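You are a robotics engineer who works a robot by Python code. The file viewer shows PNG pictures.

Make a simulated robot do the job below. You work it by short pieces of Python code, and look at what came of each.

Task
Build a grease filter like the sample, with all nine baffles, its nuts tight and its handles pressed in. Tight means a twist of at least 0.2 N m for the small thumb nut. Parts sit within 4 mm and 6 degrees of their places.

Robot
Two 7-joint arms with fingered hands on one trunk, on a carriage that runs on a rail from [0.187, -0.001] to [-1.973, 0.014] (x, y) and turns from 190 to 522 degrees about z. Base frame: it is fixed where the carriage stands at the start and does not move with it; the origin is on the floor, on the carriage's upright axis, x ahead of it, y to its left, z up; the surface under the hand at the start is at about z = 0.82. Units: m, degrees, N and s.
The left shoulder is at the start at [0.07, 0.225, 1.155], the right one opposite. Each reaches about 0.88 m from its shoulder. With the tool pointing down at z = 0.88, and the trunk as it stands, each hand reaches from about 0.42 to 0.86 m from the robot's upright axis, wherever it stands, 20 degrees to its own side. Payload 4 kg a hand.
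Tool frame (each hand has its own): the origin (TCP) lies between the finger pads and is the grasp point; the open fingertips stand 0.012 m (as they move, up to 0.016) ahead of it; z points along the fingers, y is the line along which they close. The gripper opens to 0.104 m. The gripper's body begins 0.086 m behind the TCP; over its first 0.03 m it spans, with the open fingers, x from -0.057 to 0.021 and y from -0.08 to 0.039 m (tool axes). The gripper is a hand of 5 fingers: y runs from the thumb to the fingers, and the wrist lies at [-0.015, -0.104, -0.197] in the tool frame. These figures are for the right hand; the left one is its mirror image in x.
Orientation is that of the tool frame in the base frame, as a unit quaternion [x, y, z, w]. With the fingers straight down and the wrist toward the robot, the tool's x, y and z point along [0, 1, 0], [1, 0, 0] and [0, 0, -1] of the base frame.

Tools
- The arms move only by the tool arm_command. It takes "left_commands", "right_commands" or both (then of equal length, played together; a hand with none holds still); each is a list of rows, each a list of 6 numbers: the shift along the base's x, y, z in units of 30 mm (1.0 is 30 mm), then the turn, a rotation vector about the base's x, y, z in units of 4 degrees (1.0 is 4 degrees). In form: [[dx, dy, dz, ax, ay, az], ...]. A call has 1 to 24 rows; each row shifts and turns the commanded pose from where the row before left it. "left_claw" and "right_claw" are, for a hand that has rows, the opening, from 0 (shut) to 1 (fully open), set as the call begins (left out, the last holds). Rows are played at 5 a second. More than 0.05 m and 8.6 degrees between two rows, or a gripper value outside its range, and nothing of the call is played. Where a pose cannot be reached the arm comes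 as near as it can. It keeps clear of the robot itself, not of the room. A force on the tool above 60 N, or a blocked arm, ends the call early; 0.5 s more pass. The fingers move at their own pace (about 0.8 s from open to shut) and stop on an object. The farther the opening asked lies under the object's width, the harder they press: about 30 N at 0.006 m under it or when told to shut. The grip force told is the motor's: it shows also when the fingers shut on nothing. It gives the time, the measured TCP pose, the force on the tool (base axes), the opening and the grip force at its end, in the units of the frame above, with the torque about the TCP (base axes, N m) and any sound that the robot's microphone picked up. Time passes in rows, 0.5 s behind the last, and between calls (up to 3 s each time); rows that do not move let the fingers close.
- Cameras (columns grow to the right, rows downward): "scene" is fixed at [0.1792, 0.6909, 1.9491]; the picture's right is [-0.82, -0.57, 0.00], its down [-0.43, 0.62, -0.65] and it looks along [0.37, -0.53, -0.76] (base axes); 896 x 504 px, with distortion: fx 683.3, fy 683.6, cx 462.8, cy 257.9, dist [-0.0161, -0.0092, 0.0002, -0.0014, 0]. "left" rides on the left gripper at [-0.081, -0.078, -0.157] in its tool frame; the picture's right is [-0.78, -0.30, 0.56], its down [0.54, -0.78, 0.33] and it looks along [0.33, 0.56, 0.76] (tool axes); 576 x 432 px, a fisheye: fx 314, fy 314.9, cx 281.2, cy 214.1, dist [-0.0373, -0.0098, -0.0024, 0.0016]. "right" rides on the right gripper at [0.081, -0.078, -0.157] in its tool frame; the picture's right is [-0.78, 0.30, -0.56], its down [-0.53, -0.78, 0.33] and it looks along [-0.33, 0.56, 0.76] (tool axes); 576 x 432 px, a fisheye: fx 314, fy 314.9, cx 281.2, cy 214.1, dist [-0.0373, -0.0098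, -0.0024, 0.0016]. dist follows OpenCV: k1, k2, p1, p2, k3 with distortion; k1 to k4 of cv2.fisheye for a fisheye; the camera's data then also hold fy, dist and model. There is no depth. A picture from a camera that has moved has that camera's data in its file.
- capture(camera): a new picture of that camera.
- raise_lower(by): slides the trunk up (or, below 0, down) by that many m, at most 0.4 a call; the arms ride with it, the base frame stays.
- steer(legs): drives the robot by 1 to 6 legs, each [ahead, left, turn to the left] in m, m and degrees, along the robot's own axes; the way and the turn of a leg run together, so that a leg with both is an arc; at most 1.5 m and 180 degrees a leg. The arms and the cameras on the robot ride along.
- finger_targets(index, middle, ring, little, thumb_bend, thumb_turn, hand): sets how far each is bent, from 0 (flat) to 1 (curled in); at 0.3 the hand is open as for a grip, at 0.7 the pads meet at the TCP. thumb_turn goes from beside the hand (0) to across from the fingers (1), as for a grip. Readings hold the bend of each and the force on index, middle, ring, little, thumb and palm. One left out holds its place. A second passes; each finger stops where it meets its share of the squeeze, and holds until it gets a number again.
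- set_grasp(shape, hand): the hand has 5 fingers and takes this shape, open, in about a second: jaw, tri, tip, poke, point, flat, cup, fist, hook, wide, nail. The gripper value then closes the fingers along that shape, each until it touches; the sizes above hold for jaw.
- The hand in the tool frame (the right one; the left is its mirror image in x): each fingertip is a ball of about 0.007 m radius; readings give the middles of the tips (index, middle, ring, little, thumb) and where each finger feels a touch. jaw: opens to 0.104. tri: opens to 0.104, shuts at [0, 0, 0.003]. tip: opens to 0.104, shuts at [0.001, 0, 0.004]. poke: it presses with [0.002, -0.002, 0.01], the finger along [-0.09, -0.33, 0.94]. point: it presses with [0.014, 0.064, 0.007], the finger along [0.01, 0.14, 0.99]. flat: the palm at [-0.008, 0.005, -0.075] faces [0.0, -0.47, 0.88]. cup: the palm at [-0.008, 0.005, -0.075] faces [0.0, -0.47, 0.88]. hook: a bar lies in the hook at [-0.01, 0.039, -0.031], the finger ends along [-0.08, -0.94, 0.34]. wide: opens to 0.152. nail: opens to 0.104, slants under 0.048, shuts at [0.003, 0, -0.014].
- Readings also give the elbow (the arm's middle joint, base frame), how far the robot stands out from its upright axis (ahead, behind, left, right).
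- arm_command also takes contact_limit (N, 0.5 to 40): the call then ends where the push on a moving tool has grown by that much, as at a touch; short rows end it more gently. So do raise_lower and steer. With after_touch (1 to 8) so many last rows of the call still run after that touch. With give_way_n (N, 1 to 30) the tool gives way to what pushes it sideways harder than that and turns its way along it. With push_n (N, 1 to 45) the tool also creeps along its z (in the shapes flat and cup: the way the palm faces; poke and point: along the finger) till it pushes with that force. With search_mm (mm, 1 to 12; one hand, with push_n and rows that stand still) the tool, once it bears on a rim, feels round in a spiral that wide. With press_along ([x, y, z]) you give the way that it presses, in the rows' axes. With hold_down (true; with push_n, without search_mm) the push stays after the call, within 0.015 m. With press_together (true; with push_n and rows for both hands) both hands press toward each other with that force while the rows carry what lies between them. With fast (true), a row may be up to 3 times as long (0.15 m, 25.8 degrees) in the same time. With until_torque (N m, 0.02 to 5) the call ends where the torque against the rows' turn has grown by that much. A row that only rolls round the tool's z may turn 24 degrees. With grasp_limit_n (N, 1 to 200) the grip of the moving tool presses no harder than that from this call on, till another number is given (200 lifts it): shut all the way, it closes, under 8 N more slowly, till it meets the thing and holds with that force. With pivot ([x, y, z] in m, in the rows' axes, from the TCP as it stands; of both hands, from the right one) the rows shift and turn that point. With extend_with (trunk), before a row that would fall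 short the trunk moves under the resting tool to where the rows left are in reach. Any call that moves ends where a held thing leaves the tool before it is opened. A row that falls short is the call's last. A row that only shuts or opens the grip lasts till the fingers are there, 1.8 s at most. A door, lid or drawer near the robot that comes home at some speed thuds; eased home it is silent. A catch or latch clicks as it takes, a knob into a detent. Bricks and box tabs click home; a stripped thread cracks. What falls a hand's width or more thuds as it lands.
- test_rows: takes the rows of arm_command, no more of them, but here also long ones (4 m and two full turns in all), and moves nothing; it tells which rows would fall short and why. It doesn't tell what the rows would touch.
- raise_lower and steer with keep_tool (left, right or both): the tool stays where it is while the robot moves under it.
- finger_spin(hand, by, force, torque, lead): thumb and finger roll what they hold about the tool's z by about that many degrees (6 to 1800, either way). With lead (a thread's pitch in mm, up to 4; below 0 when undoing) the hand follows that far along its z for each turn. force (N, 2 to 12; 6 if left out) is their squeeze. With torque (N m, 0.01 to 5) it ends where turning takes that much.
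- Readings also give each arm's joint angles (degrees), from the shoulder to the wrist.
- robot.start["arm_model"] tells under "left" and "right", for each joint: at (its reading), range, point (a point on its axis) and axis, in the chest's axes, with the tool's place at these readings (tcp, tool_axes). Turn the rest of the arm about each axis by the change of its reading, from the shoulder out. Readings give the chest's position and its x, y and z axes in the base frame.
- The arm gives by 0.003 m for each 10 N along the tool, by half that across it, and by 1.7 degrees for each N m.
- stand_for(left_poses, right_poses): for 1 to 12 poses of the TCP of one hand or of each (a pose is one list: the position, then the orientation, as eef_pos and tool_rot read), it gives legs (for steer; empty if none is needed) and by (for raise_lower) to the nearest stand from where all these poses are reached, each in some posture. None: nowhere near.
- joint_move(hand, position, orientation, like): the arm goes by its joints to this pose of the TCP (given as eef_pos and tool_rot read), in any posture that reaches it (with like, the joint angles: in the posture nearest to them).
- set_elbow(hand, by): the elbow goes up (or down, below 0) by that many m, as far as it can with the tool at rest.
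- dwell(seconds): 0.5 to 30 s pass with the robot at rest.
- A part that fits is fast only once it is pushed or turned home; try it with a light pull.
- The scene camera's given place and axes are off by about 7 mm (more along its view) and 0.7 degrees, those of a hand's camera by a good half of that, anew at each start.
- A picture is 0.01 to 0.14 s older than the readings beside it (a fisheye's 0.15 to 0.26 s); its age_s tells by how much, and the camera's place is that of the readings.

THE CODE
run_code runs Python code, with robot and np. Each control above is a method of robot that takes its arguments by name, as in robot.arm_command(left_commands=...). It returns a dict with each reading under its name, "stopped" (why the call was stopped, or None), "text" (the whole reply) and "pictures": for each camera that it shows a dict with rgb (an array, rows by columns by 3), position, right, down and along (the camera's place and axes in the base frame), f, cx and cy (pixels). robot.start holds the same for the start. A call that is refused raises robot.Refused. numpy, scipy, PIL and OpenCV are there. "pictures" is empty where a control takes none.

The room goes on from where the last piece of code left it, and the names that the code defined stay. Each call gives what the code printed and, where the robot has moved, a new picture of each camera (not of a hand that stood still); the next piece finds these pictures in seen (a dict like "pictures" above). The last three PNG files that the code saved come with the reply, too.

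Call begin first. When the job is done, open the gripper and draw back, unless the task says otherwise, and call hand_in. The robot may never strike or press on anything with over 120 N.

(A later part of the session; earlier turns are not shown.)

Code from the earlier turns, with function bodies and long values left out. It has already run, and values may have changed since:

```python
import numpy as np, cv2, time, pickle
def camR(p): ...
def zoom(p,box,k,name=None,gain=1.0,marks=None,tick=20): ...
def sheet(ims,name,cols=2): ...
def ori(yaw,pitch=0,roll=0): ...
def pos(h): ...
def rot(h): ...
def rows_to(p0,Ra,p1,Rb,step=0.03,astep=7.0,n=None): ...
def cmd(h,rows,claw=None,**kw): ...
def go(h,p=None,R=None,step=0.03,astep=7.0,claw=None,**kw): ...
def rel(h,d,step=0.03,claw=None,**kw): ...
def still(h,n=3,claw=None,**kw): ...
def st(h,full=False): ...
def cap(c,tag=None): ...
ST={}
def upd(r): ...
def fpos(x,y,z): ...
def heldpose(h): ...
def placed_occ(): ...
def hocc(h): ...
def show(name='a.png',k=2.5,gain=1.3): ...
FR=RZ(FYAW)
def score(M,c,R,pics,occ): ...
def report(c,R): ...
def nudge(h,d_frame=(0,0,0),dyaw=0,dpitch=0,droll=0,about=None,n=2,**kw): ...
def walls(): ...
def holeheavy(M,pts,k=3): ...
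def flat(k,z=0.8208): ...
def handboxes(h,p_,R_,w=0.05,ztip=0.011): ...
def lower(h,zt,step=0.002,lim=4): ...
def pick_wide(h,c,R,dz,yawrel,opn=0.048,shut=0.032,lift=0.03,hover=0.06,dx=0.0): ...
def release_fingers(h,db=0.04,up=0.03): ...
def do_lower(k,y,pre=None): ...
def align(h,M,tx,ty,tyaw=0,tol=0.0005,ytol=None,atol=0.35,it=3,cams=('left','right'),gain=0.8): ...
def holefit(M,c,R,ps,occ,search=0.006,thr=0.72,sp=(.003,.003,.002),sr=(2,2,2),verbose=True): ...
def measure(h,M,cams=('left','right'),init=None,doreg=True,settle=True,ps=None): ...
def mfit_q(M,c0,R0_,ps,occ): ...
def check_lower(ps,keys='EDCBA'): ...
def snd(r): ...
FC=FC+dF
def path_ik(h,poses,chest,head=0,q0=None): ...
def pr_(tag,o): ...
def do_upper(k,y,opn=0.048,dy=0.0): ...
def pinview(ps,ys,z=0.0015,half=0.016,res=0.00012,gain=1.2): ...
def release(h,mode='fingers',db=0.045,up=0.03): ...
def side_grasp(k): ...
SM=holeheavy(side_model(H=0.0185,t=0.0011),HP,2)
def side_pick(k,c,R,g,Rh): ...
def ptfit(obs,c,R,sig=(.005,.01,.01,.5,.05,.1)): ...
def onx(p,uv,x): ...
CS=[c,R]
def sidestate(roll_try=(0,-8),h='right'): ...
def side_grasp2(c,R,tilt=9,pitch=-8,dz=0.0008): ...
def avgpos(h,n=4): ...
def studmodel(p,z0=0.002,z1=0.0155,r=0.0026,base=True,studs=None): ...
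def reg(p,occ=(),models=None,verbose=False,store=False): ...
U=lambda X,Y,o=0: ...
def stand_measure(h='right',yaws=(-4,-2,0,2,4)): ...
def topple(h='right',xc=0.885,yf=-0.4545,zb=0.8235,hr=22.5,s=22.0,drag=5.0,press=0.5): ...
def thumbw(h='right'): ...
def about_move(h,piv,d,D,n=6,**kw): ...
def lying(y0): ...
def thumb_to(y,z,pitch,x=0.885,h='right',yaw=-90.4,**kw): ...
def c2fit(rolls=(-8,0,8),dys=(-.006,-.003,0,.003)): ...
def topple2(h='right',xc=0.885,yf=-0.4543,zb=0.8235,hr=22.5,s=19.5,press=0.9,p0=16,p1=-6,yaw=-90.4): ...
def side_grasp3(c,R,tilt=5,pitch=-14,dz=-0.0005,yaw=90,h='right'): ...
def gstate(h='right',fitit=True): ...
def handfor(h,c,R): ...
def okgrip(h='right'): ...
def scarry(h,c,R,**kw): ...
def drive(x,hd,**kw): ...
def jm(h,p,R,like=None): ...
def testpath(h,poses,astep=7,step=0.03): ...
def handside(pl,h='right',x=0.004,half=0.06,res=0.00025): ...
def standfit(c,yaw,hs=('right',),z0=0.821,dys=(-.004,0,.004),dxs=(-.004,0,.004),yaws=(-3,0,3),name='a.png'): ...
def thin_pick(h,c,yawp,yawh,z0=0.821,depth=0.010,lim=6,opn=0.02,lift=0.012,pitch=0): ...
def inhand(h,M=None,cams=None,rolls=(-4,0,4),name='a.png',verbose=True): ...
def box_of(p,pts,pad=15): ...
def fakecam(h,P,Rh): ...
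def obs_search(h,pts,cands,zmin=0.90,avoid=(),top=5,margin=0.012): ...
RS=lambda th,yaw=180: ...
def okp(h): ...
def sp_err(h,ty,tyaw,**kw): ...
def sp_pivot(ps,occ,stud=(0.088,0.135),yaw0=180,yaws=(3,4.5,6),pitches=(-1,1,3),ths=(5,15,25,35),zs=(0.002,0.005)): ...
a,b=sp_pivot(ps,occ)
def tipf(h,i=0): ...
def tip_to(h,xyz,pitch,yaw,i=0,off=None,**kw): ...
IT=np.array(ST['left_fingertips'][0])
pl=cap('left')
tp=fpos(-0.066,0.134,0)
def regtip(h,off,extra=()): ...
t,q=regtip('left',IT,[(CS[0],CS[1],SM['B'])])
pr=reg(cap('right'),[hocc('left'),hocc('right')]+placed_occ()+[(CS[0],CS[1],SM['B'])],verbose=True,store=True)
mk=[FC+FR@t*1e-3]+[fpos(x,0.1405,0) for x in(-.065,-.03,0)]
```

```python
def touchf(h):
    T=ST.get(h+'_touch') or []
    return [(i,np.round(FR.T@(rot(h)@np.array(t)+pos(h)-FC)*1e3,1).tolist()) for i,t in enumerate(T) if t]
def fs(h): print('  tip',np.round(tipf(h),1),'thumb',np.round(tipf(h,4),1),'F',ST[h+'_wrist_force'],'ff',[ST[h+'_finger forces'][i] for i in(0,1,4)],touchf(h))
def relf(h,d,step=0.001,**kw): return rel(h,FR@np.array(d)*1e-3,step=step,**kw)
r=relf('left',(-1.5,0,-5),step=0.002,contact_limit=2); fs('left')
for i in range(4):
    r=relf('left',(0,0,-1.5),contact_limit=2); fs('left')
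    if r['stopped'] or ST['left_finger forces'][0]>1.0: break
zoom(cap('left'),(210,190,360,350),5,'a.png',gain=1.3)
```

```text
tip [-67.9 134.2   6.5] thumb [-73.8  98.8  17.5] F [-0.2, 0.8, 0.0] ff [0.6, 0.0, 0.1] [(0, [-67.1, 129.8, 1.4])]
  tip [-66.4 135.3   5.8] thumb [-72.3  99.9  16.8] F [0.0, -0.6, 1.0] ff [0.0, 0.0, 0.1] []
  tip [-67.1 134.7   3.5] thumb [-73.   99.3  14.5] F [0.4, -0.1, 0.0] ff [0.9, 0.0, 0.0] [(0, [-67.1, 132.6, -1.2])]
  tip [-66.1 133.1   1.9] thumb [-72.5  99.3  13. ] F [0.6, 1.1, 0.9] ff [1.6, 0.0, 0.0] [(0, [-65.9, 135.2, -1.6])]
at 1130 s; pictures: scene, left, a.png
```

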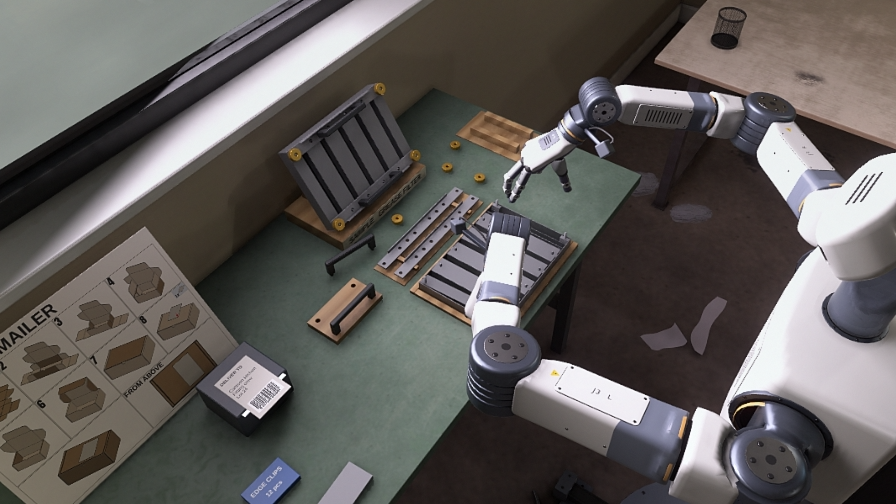

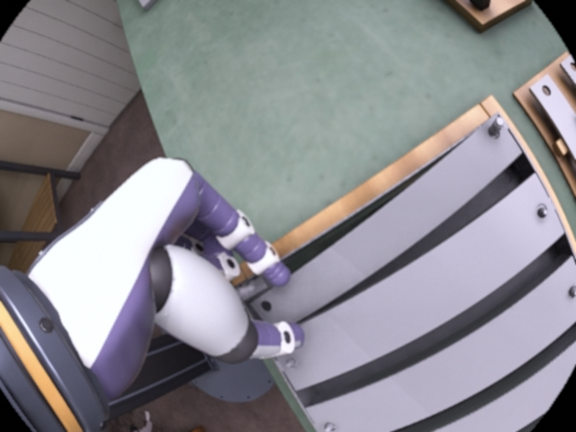

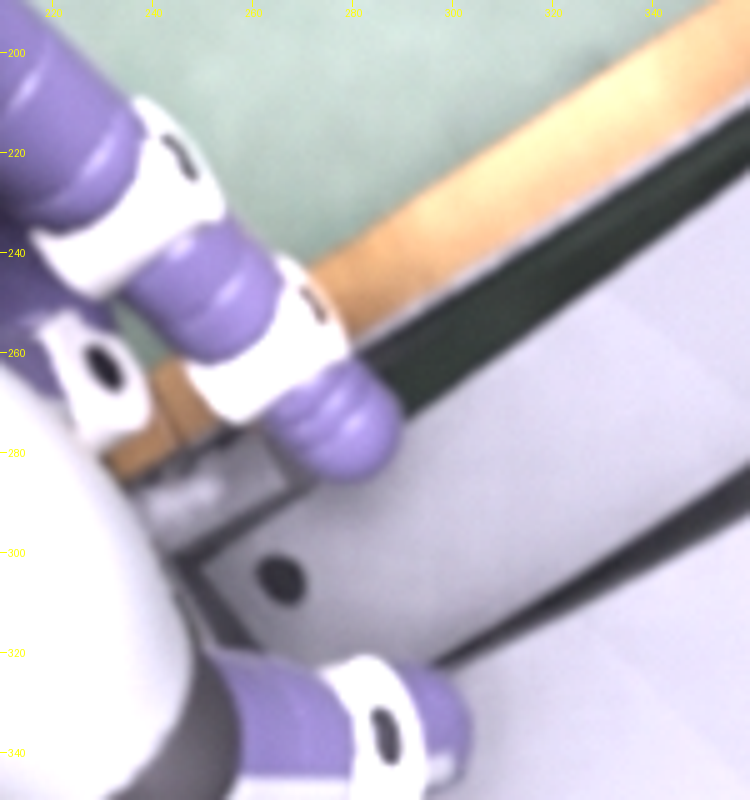

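```python
relf('left',(0,0,10),step=0.002); relf('left',(0,-5,18),step=0.006)
tip_to('left',(76,118,30),-20,90,off=IT,step=0.02)
r=tip_to('left',(76,118,9),-20,90,off=IT,step=0.005,contact_limit=2); fs('left')
for i in range(7):
    r=relf('left',(0,0,-1.3),contact_limit=2.5); fs('left')
    if r['stopped'] or ST['left_finger forces'][0]>2.0: break
relf('left',(0,0,8),step=0.002); relf('left',(0,0,15),step=0.006)
tip_to('left',(-30,150,40),-20,90,off=IT,step=0.02); still('left',2)
occ=[hocc('left'),hocc('right')]+placed_occ(); ex=[(CS[0],CS[1],SM['B'])]
ps=[reg(cap('left'),occ+ex,verbose=True),reg(cap('right'),occ+ex,verbose=True)]
a,b=sp_pivot(ps,occ,yaws=(4,5),pitches=(2,),ths=(20,27,34)); CS[:]=[a,b]; show('a.png',k=3.5)
```

```text
tip [ 49.  120.4  28.6] thumb [42.2 84.4 40.8] F [0.1, -0.5, 0.1] ff [0.0, 0.0, 0.0] []
  tip [ 49.2 121.3  27.1] thumb [42.4 85.3 39.3] F [-0.4, 0.5, 0.2] ff [0.0, 0.0, 0.1] []
  tip [ 47.8 121.6  24.8] thumb [41.  85.7 37. ] F [-0.1, 0.3, -0.6] ff [0.0, 0.0, 0.0] []
  tip [ 47.2 121.5  23.5] thumb [40.2 85.6 35.7] F [0.1, 0.6, 0.3] ff [0.0, 0.0, 0.0] []
  tip [ 46.5 121.6  23.4] thumb [39.5 85.7 35.6] F [0.2, -0.1, 0.3] ff [0.0, 0.1, 0.0] []
  tip [ 48.5 122.3  19.9] thumb [41.4 86.5 32.1] F [0.3, 0.2, 0.4] ff [0.0, 0.1, 0.1] []
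  tip [ 48.8 122.6  19.1] thumb [41.7 86.8 31.3] F [-0.5, -0.2, -0.1] ff [0.0, 0.1, 0.0] []
  tip [ 49.  121.8  17.3] thumb [42.  86.  29.7] F [-0.5, 0.1, 0.0] ff [0.1, 0.0, 0.0] []
  reg left [ 0.8  0.2 -0.1] n29
  reg right [-0.5  0.3 -0.1] cached
0.68  in frame (mm) x 0.2 y 128.4 z -2.7 yaw,pitch,roll [-175.81    2.87   -9.37]
0.66  in frame (mm) x 0.3 y 128.4 z -2.7 yaw,pitch,roll [-175.79    2.87   -9.65]
0.66  in frame (mm) x 0.2 y 128.4 z -2.6 yaw,pitch,roll [-175.79    2.87   -9.96]
0.66  in frame (mm) x 0.3 y 128.4 z -2.6 yaw,pitch,roll [-175.78    2.89   -9.93]
   [('edge', [96.2, 142.4, 3.3]), ('bend', [98.4, 115.8, -1.1]), ('tip', [99.1, 118.9, -19.3])]
   [('edge', [-0.4, 135.3, -1.6]), ('bend', [1.8, 108.7, -6.0]), ('tip', [2.5, 111.8, -24.2])]
   [('edge', [-97.0, 128.2, -6.4]), ('bend', [-94.8, 101.7, -10.8]), ('tip', [-94.1, 104.7, -29.1])]
at 1146 s; pictures: scene, left, a.png
```

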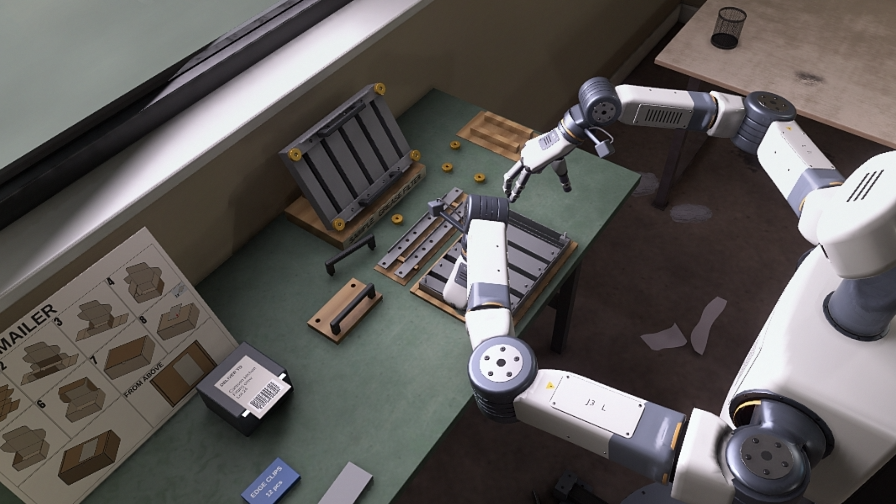

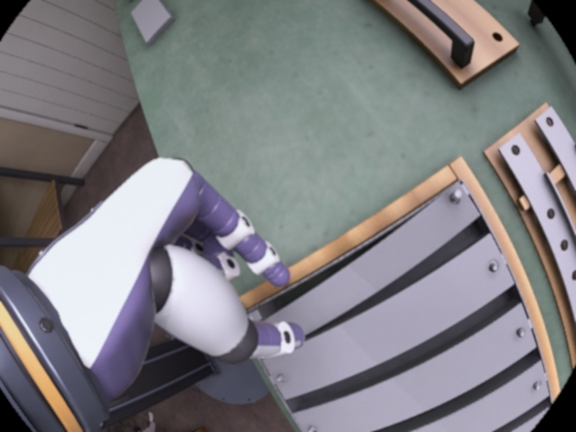

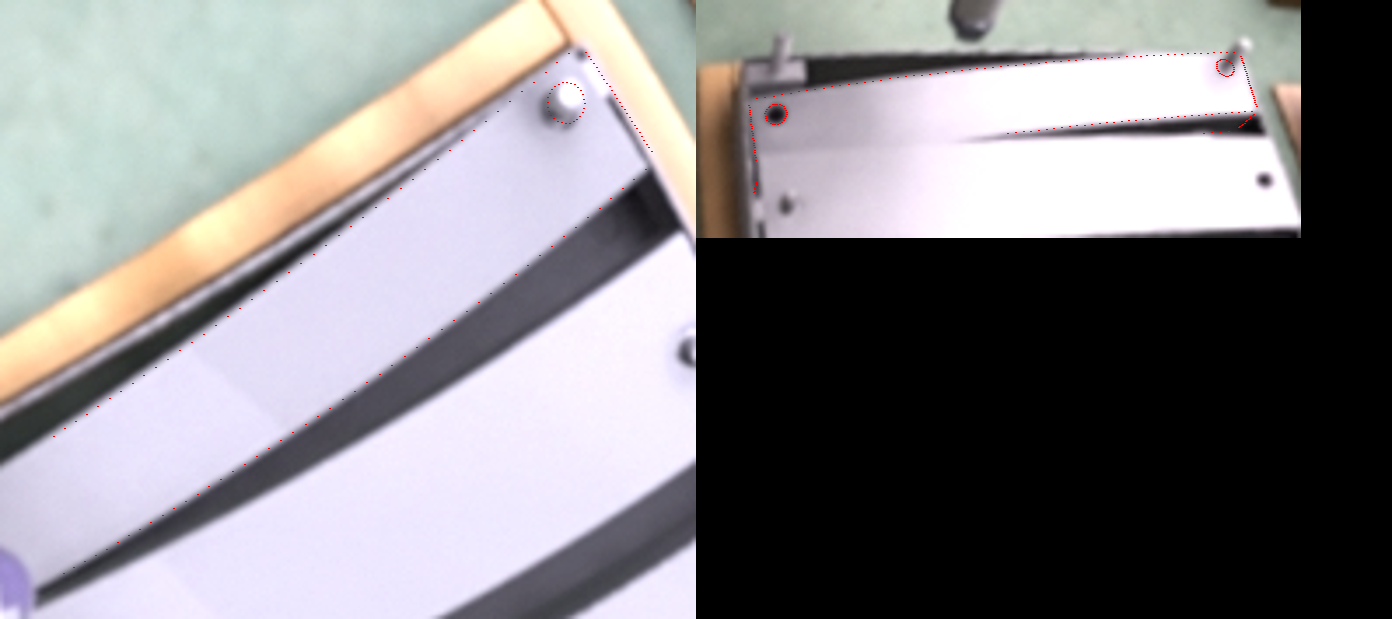

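```python
go('left',[0.57,0.14,0.93],ori(89.6,-45),step=0.02,astep=5)
upd(robot.set_grasp(shape='tip',hand='right')); still('right',7,claw=0,grasp_limit_n=6)
go('right',fpos(0.074,0.1185,0.05),FR@ori(0),step=0.025); st('right',True)
r=go('right',fpos(0.074,0.1185,0.016),FR@ori(0),step=0.006,contact_limit=2); fs('right')
for i in range(9):
    r=relf('right',(0,0,-1.5),contact_limit=3); fs('right')
    if r['stopped'] or ST['right_wrist_force'][2]>2.5: break
occ=[hocc('left'),hocc('right')]+placed_occ(); ex=[(CS[0],CS[1],SM['B'])]
ps=[reg(cap('left'),occ+ex,verbose=True),reg(cap('right'),occ+ex,verbose=True)]
a,b=sp_pivot(ps,occ,yaws=(4,5),pitches=(2,),ths=(13,20,27,34)); CS[:]=[a,b]; show('a.png',k=3.5)
```

```text
right pos [0.7324 0.0013 0.9021] ypr [-0.3 -0.3  0.2] F [0.0, 0.3, -0.8] T [-0.02, 0.02, -0.02] w 0.0257 gf 0.0 ff [0.0, 0.0, 0.0, 0.0, 0.0, 0.1]
   j [80.8, 7.5, -83.9, 58.9, 49.5, -67.5, 57.6] elbow [0.4132, -0.2498, 1.1065] chest [0.0053, 0.0005, 1.158] 
   tips [[0.0001, 0.0321, 0.004], [-0.0094, -0.0037, -0.0465], [-0.0243, -0.0068, -0.0549], [-0.0359, -0.0074, -0.0619], [-0.0002, -0.0073, 0.0024]] [0.5, 0.93, 0.95, 0.96, 0.73, 1.0]
  tip [ 77.6 122.8  11.8] thumb [ 63.6 119.7  11.9] F [-0.8, 0.4, -0.4] ff [0.0, 0.0, 0.1] []
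  tip [ 75.9 123.    9. ] thumb [ 65.8 120.7  10.1] F [-0.5, 0.8, 0.3] ff [0.0, 0.0, 0.0] []
  tip [ 76.1 121.5   7. ] thumb [ 66.  119.2   8.1] F [-0.2, -0.3, 0.5] ff [0.0, 0.0, 0.0] []
  tip [ 76.4 121.4   6.3] thumb [ 66.3 119.1   7.4] F [0.4, 0.2, 1.0] ff [0.0, 0.0, 0.0] []
  tip [ 73.6 122.    5.9] thumb [ 63.8 118.8   6.2] F [-0.2, -0.5, 1.3] ff [0.1, 0.0, 0.0] []
  STOP: stopped in row 2 (right hand): the force on the tool changed by as much as was asked; the commanded pose now lies on the row's line, as far along as the tool got
  tip [ 75.2 120.8   5.1] thumb [ 64.6 117.9   6.2] F [0.1, 1.0, 0.2] ff [0.0, 0.1, 0.0] []
  reg left [ 0.1 -0.5  0. ] n50
  reg right none
0.78  in frame (mm) x 0.1 y 128.9 z 1.0 yaw,pitch,roll [-175.58    1.61  -17.91]
0.78  in frame (mm) x 0.1 y 128.9 z 1.1 yaw,pitch,roll [-175.59    1.52  -18.08]
0.78  in frame (mm) x -0.0 y 128.8 z 1.0 yaw,pitch,roll [-175.51    1.69  -17.93]
0.77  in frame (mm) x 0.0 y 128.9 z 1.2 yaw,pitch,roll [-175.54    1.67  -17.9 ]
   [('edge', [96.2, 143.0, 5.9]), ('bend', [98.4, 117.4, -2.4]), ('tip', [98.5, 123.1, -20.0])]
   [('edge', [-0.5, 135.5, 3.2]), ('bend', [1.8, 109.9, -5.1]), ('tip', [1.8, 115.6, -22.7])]
   [('edge', [-97.1, 128.0, 0.5]), ('bend', [-94.9, 102.4, -7.8]), ('tip', [-94.9, 108.1, -25.4])]
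at 1166 s; pictures: scene, right, left, a.png
```

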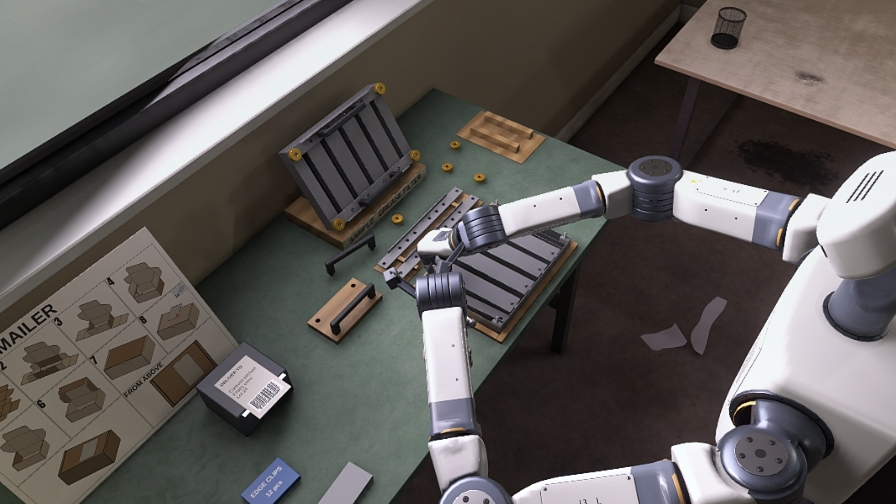

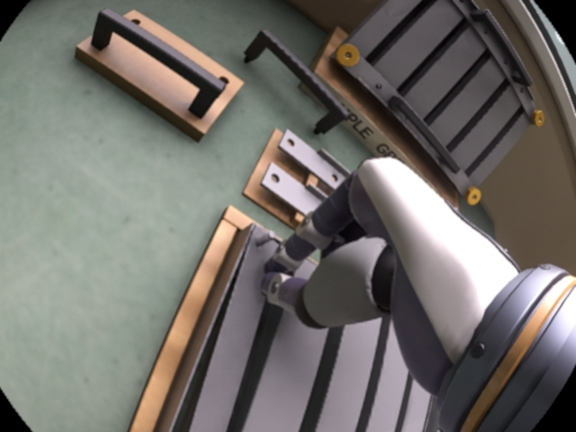

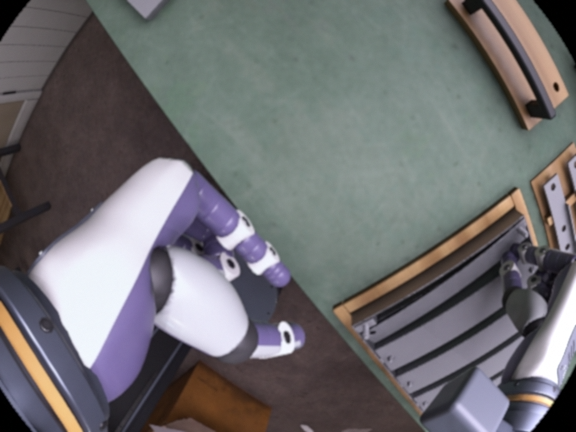

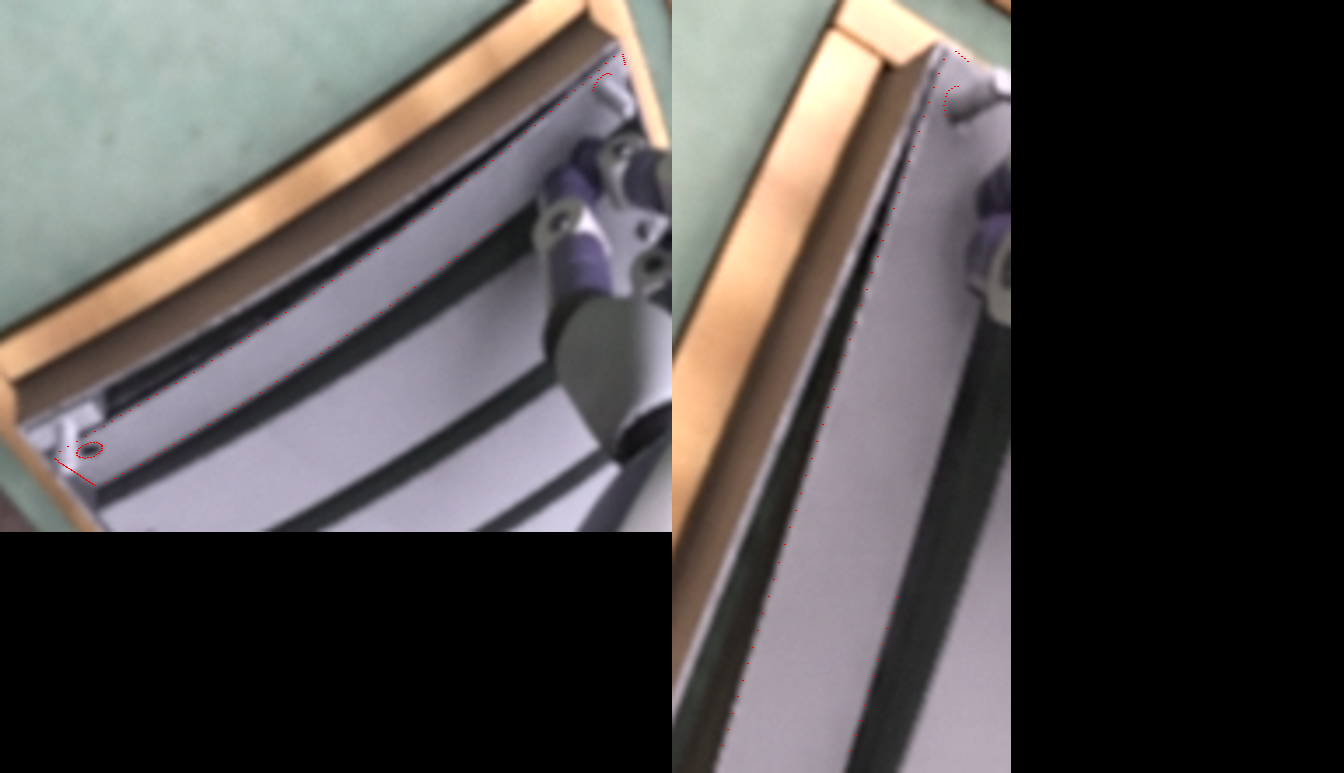

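```python
for i in range(4):
    r=relf('right',(0,0.3,-1.2),contact_limit=5); fs('right')
    if r['stopped'] or ST['right_wrist_force'][2]>4: break
occ=[hocc('left'),hocc('right')]+placed_occ(); ex=[(CS[0],CS[1],SM['B'])]
ps=[reg(cap('left'),occ+ex,verbose=True),reg(cap('right'),occ+ex,verbose=True)]
a,b=sp_pivot(ps,occ,yaws=(4,5),pitches=(2,),ths=(20,27,34)); CS[:]=[a,b]; show('a.png',k=3.5)
```

```text
tip [ 76.3 121.4   5.8] thumb [ 65.7 118.5   6.9] F [0.9, -2.0, 3.2] ff [0.0, 0.0, 0.0] []
  tip [ 75.9 120.8   5.5] thumb [ 65.6 118.6   6.9] F [1.3, -1.8, 4.9] ff [0.1, 0.0, 0.1] []
  reg left [ 0.5 -0.3  0. ] n50
  reg right none
0.72  in frame (mm) x 0.0 y 129.7 z 1.7 yaw,pitch,roll [-175.58    1.59  -17.51]
0.72  in frame (mm) x -0.2 y 129.7 z 1.7 yaw,pitch,roll [-175.44    1.89  -17.22]
0.71  in frame (mm) x -0.1 y 129.7 z 1.7 yaw,pitch,roll [-175.48    1.81  -17.35]
0.71  in frame (mm) x 0.1 y 129.9 z 2.1 yaw,pitch,roll [-175.57    1.78  -17.38]
   [('edge', [96.1, 143.8, 6.5]), ('bend', [98.3, 118.2, -1.6]), ('tip', [98.4, 123.7, -19.3])]
   [('edge', [-0.6, 136.3, 3.8]), ('bend', [1.7, 110.7, -4.3]), ('tip', [1.7, 116.3, -22.0])]
   [('edge', [-97.2, 128.9, 1.1]), ('bend', [-95.0, 103.2, -7.0]), ('tip', [-95.0, 108.8, -24.7])]
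at 1167 s; pictures: scene, a.png
```

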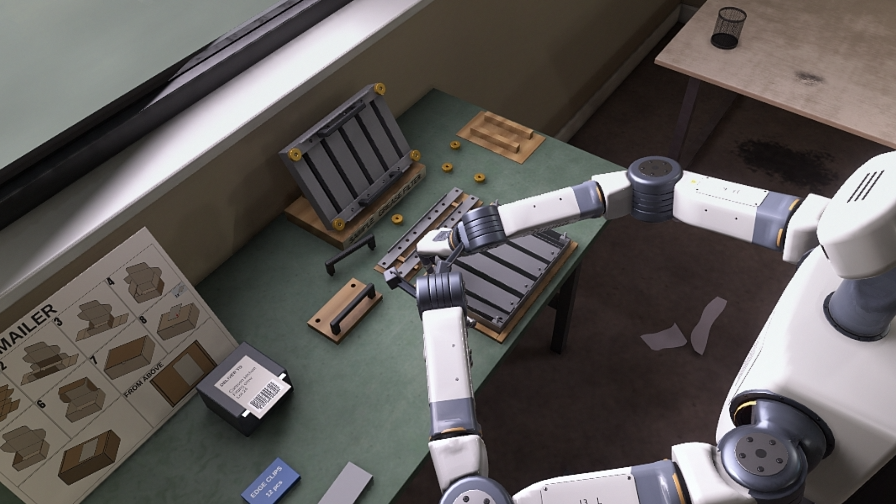

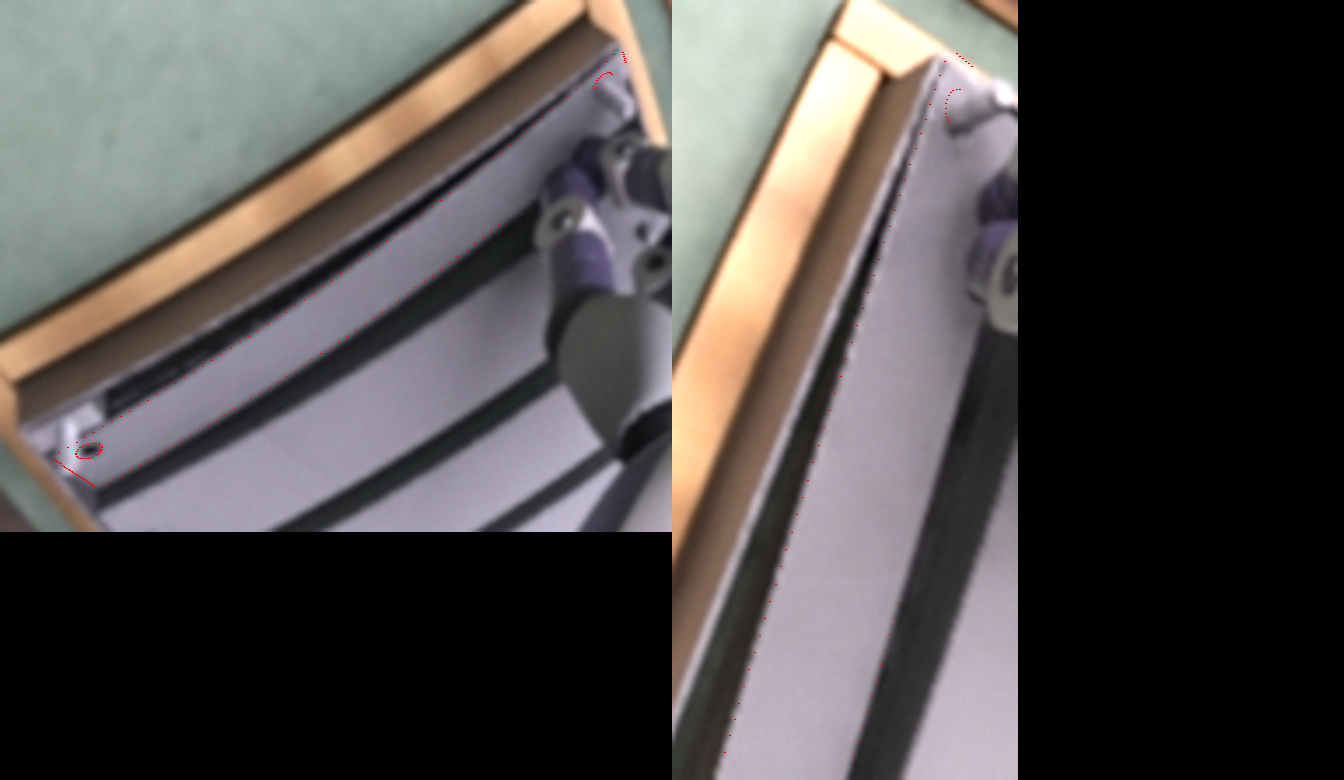

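```python
relf('right',(0,0,8),step=0.002); relf('right',(0,-10,50),step=0.015)
go('right',[0.66,-0.20,0.98],ori(45),claw=1.0)
go('left',[0.57,0.14,0.93],ori(89.6,-40))
for cx in(0.06,0.08,0.10):
    o=path_ik('left',[(fpos(.08,.149,0),ori(90,-30)),(fpos(.075,.14,.008),ori(90,-55)),(fpos(-.06,.128,.004),ori(90,-55)),(fpos(-.06,.14,.02),ori(90,-62))],(cx,0,1.155),0,np.array(ST['left_joint angles'])); print(cx,[(int(x[2]),round(x[1],3),int(x[0][3]),int(x[0][6]),int(x[0][5])) for x in o])
drive(0.095,0)
print(testpath('left',[(fpos(.08,.16,0.03),ori(90,-30)),(fpos(.08,.149,0),ori(90,-30)),(fpos(.075,.14,.008),ori(90,-55)),(fpos(-.06,.128,.004),ori(90,-55))])[:400])
go('right',[0.70,-0.16,0.96],ori(35)); still('right',2)
occ=[hocc('left'),hocc('right')]+placed_occ(); ex=[(CS[0],CS[1],SM['B'])]
ps=[reg(cap('left'),occ+ex,verbose=True),reg(cap('right'),occ+ex,verbose=True,store=True)]
a,b=sp_pivot(ps,occ,yaws=(4,5),pitches=(2,),ths=(14,20,27)); CS[:]=[a,b]; show('a.png',k=3.5)
```

```text
0.06 [(27, np.float64(0.0), 45, 131, -87), (38, np.float64(0.0), 55, 125, -76), (22, np.float64(0.0), 95, 149, -78), (26, np.float64(0.0), 96, 145, -75)]
0.08 [(27, np.float64(0.0), 54, 136, -87), (39, np.float64(0.0), 63, 130, -75), (19, np.float64(0.0), 99, 152, -80), (24, np.float64(0.0), 101, 147, -78)]
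0.1 [(27, np.float64(0.0), 61, 141, -87), (37, np.float64(0.0), 70, 134, -74), (17, np.float64(0.0), 104, 154, -83), (22, np.float64(0.0), 105, 149, -82)]
None [0.0947, -0.0003, -0.2] [0.0976, 0.0004, 1.1553]
every row is in reach
left fingertips at the last pose, as now bent (base frame): [[0.598, 0.01, 0.854], [0.586, 0.053, 0.888], [0.57, 0.059, 0.894], [0.559, 0.062, 0.898], [0.591, -0.012, 0.884]]
  reg left [-1.3 -0.8 -0.2] n107
  reg right [ 0.6  1.6 -0.3] n81
0.72  in frame (mm) x 0.2 y 128.7 z -1.2 yaw,pitch,roll [-175.33    1.89  -18.84]
0.72  in frame (mm) x 0.2 y 128.7 z -1.1 yaw,pitch,roll [-175.33    1.96  -18.95]
0.72  in frame (mm) x 0.2 y 128.7 z -1.2 yaw,pitch,roll [-175.34    1.91  -18.67]
0.72  in frame (mm) x 0.2 y 128.7 z -1.3 yaw,pitch,roll [-175.33    1.9   -18.6 ]
   [('edge', [96.2, 143.2, 4.2]), ('bend', [98.6, 117.7, -4.5]), ('tip', [98.6, 123.7, -22.0])]
   [('edge', [-0.4, 135.3, 1.0]), ('bend', [1.9, 109.9, -7.7]), ('tip', [2.0, 115.9, -25.2])]
   [('edge', [-97.1, 127.4, -2.2]), ('bend', [-94.7, 102.0, -10.9]), ('tip', [-94.6, 108.0, -28.4])]
at 1176 s; pictures: scene, right, left, a.png
```

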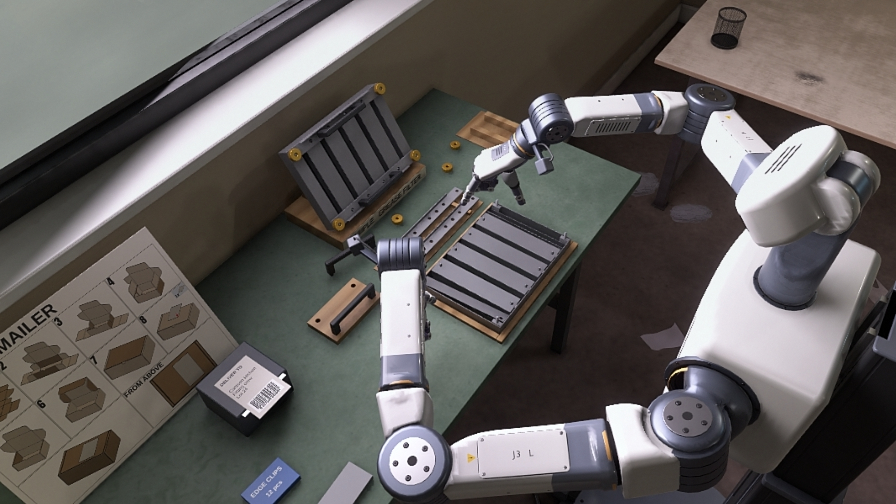

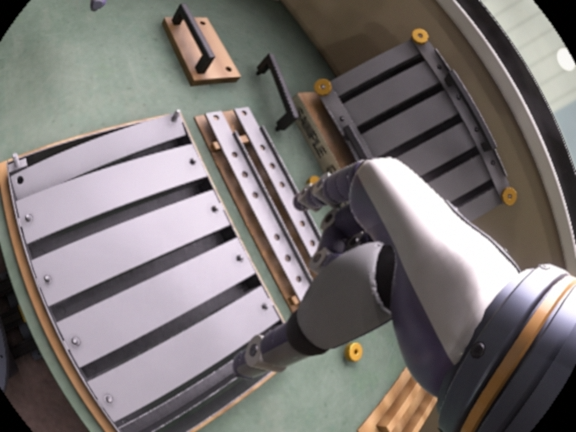

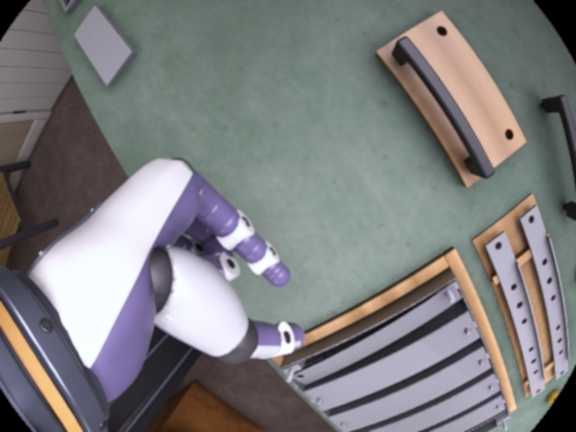

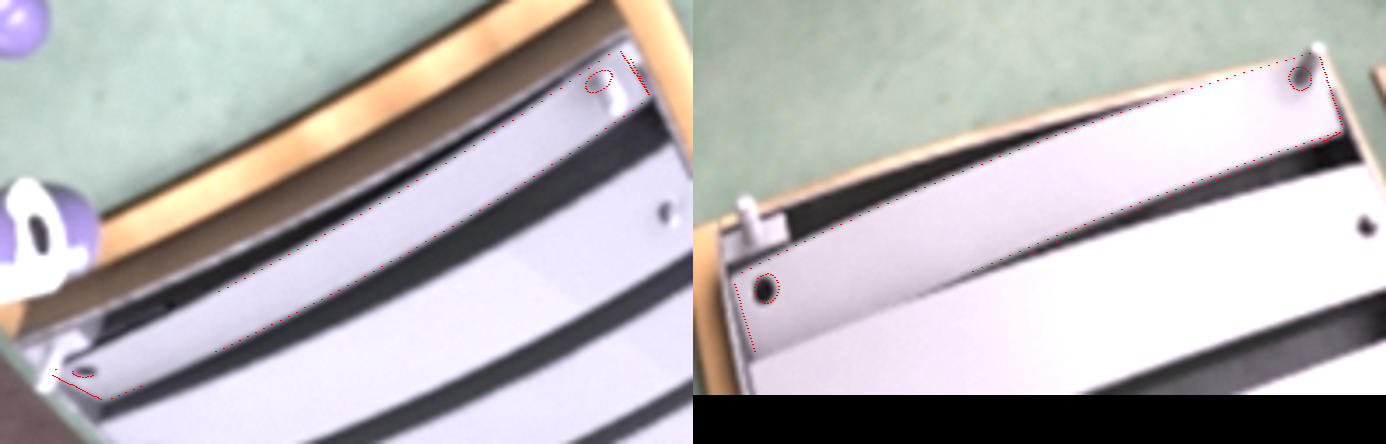

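```python
IT=np.array(ST['left_fingertips'][0]); print(IT)
tip_to('left',(80,165,35),-15,90,off=IT,step=0.02,astep=5)
r=tip_to('left',(80,153,2.0),-15,90,off=IT,step=0.006,contact_limit=2.5); still('left',1); fs('left'); st('left',True)
t,q=regtip('left',IT,[(CS[0],CS[1],SM['B'])])
for i in range(7):
    r=relf('left',(0,-1,0),contact_limit=3); fs('left')
    if r['stopped'] or ST['left_finger forces'][0]>1.0: break
zoom(cap('left'),(210,190,360,350),5,'a.png',gain=1.3)
```

```text
[-0.0035 -0.0001  0.0025]
  tip [ 81.6 150.5   3.2] thumb [ 74.6 113.6  12.1] F [0.1, 0.9, -0.4] ff [0.0, 0.1, 0.0] []
left pos [0.734  0.0344 0.8559] ypr [ 89.5 -14.9   0.1] F [0.1, 0.9, -0.4] T [0.03, 0.02, 0.0] w 0.0225 gf 0.0 ff [0.0, 0.1, 0.0, 0.0, 0.0, 0.0]
   j [79.9, 2.8, -86.3, 53.5, 65.7, -103.6, 139.1] elbow [0.505, 0.2218, 1.0941] chest [0.0957, -0.0001, 1.1545] 
   tips [[-0.0035, -0.0001, 0.0025], [0.0086, -0.0036, -0.0539], [0.0249, -0.0052, -0.0611], [0.0359, -0.0071, -0.0663], [0.0034, -0.038, 0.0034]] [0.72, 0.97, 0.98, 1.0, 0.49, 1.0]
  reg left none
  tip kin [ 81.6 150.5   3.2] reg [ 81.6 150.5   3.2]
  tip [ 80.2 150.8   3.6] thumb [ 73.2 113.9  12.5] F [-0.3, 0.4, -0.1] ff [0.1, 0.1, 0.0] []
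  tip [ 80.6 150.4   1.8] thumb [ 73.6 113.5  10.7] F [-0.2, -0.5, 0.3] ff [0.1, 0.0, 0.1] []
  tip [ 81.1 149.9   1.8] thumb [ 74.1 113.   10.7] F [0.3, 0.1, -0.5] ff [0.4, 0.0, 0.0] [(0, [80.8, 143.3, -0.1])]
  tip [ 81.6 148.7   3.4] thumb [ 74.6 111.8  12.3] F [-0.6, 1.8, 0.1] ff [0.9, 0.0, 0.1] [(0, [81.5, 141.7, 0.5])]
  tip [ 79.2 147.2   2.1] thumb [ 73.6 111.   11.5] F [0.3, 0.9, 1.1] ff [2.4, 0.1, 0.1] [(0, [79.4, 143.7, -0.2])]
at 1183 s; pictures: scene, left, a.png
```

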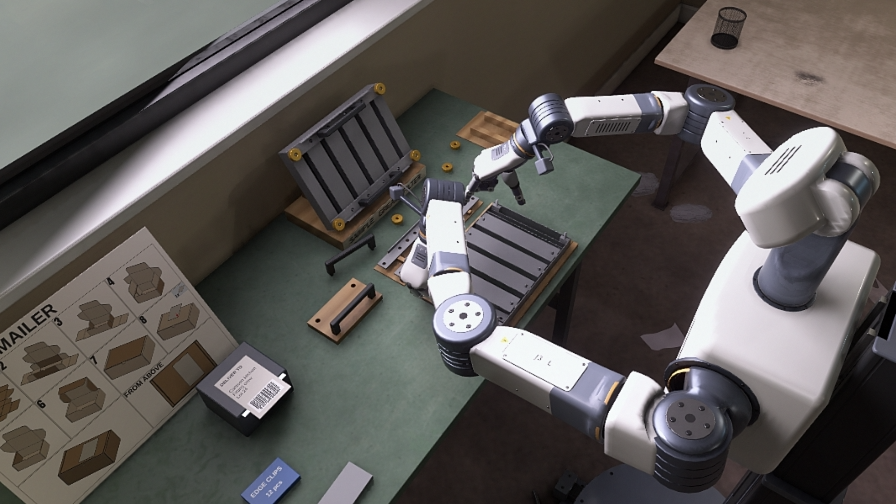

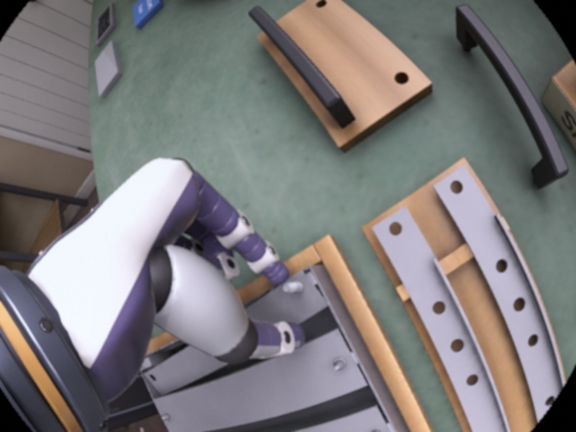

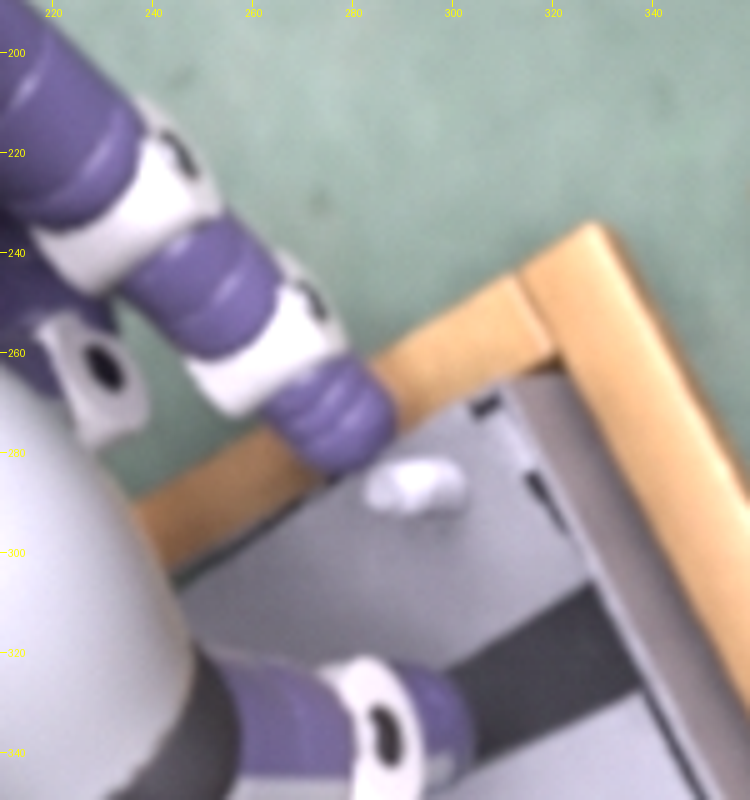

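```python
print(FR.T@(rot('left')@IT+pos('left')-FC)*1e3)
def roll_path(h,pts,yaw,off,lim=4,each=True):
    th=lambda x,y,z,pt:(FC+FR@np.array([x,y,z])*1e-3-FR@ori(yaw,pt)@off,FR@ori(yaw,pt))
    cur,Rc=pos(h),rot(h)
    for q in pts:
        w,Rw=th(*q); rows=rows_to(cur,Rc,w,Rw,step=0.002,astep=2.5); cur,Rc=w,Rw
        r=cmd(h,rows,contact_limit=lim)
        if each: fs(h)
        if r['stopped']: break
    return r
r=roll_path('left',[(80,146.2,4.2,-22),(80,145.5,6.2,-30),(79.5,144.7,7.6,-38)],90,IT)
zoom(cap('left'),(210,190,360,350),5,'a.png',gain=1.3)
```

```text
[ 80.58011007 147.87240886   2.6412803 ]
  tip [ 77.9 147.6   3.3] thumb [ 72.9 111.7  18. ] F [-0.1, 1.6, 0.1] ff [1.6, 0.0, 0.0] [(0, [77.8, 143.3, 2.3])]
  tip [ 78.8 145.6   5.4] thumb [ 74.  112.1  25.1] F [-0.4, 2.9, 0.3] ff [3.1, 0.0, 0.0] [(0, [80.0, 141.2, 3.6])]
  tip [ 78.4 142.3   8.6] thumb [ 72.3 112.9  31.6] F [0.4, 1.7, 0.9] ff [1.7, 0.0, 0.0] [(0, [78.5, 139.9, 2.1])]
at 1187 s; pictures: scene, left, a.png
```

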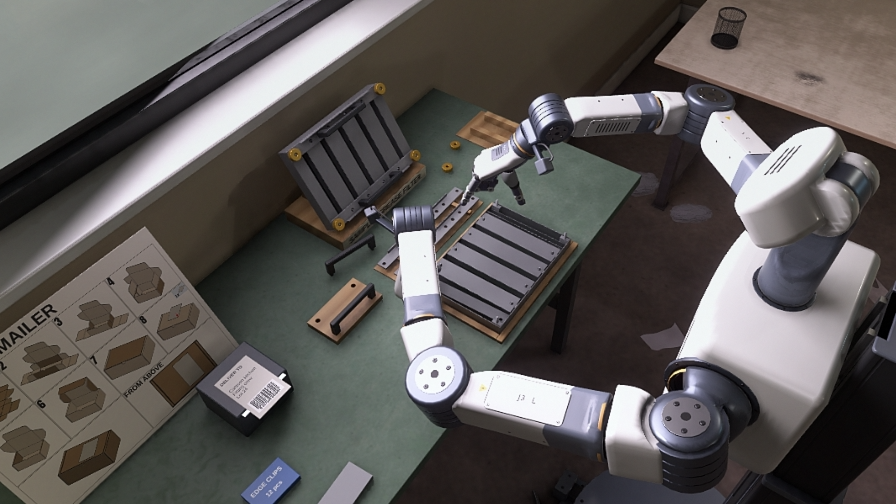

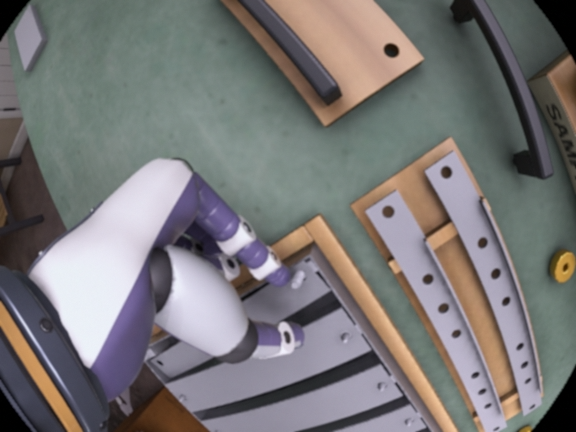

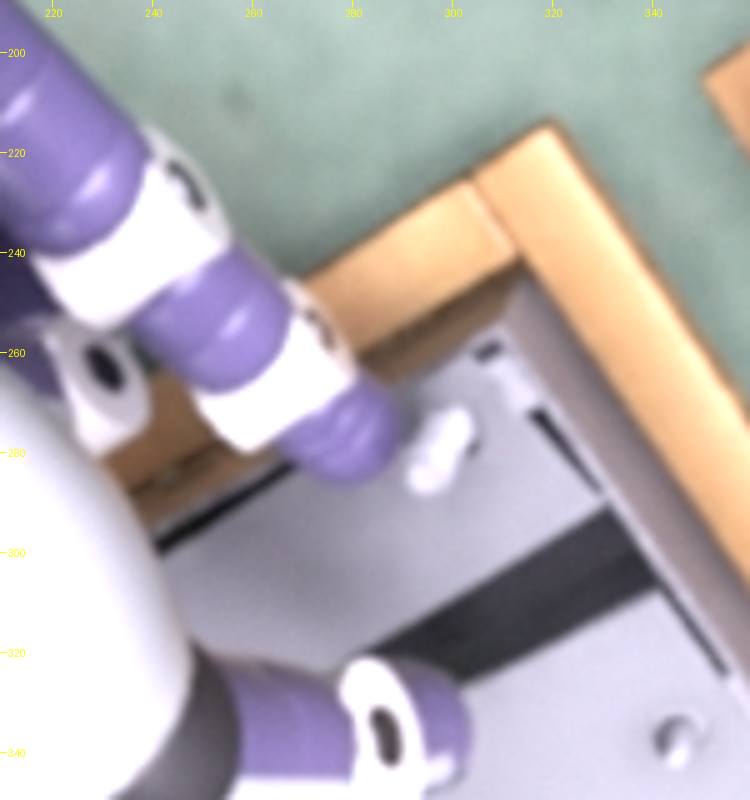

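```python
def sp_quick(ths=(14,20,27,34),zs=(0.002,0.007),pitches=(2,4),yaws=(4,5)):
    occ=[hocc('left'),hocc('right')]+placed_occ(); ex=[(CS[0],CS[1],SM['B'])]
    ps=[reg(cap('left'),occ+ex),reg(cap('right'),occ+ex)]
    a,b=sp_pivot(ps,occ,yaws=yaws,pitches=pitches,ths=ths,zs=zs); CS[:]=[a,b]; return ps
p0=cap('right')
r=relf('left',(0,-0.5,4),contact_limit=4); fs('left')
p1=cap('right'); pl=cap('left')
sheet([zoom(p0,(100,70,220,170),6,gain=1.1),zoom(p1,(100,70,220,170),6,gain=1.1)],'b.png',2)
zoom(pl,(210,190,360,350),5,'a.png',gain=1.3)
```

```text
tip [ 78.6 141.   12. ] thumb [ 72.5 111.6  34.9] F [0.3, -0.6, 0.9] ff [0.0, 0.0, 0.1] []
at 1189 s; pictures: scene, left, b.png, a.png
```

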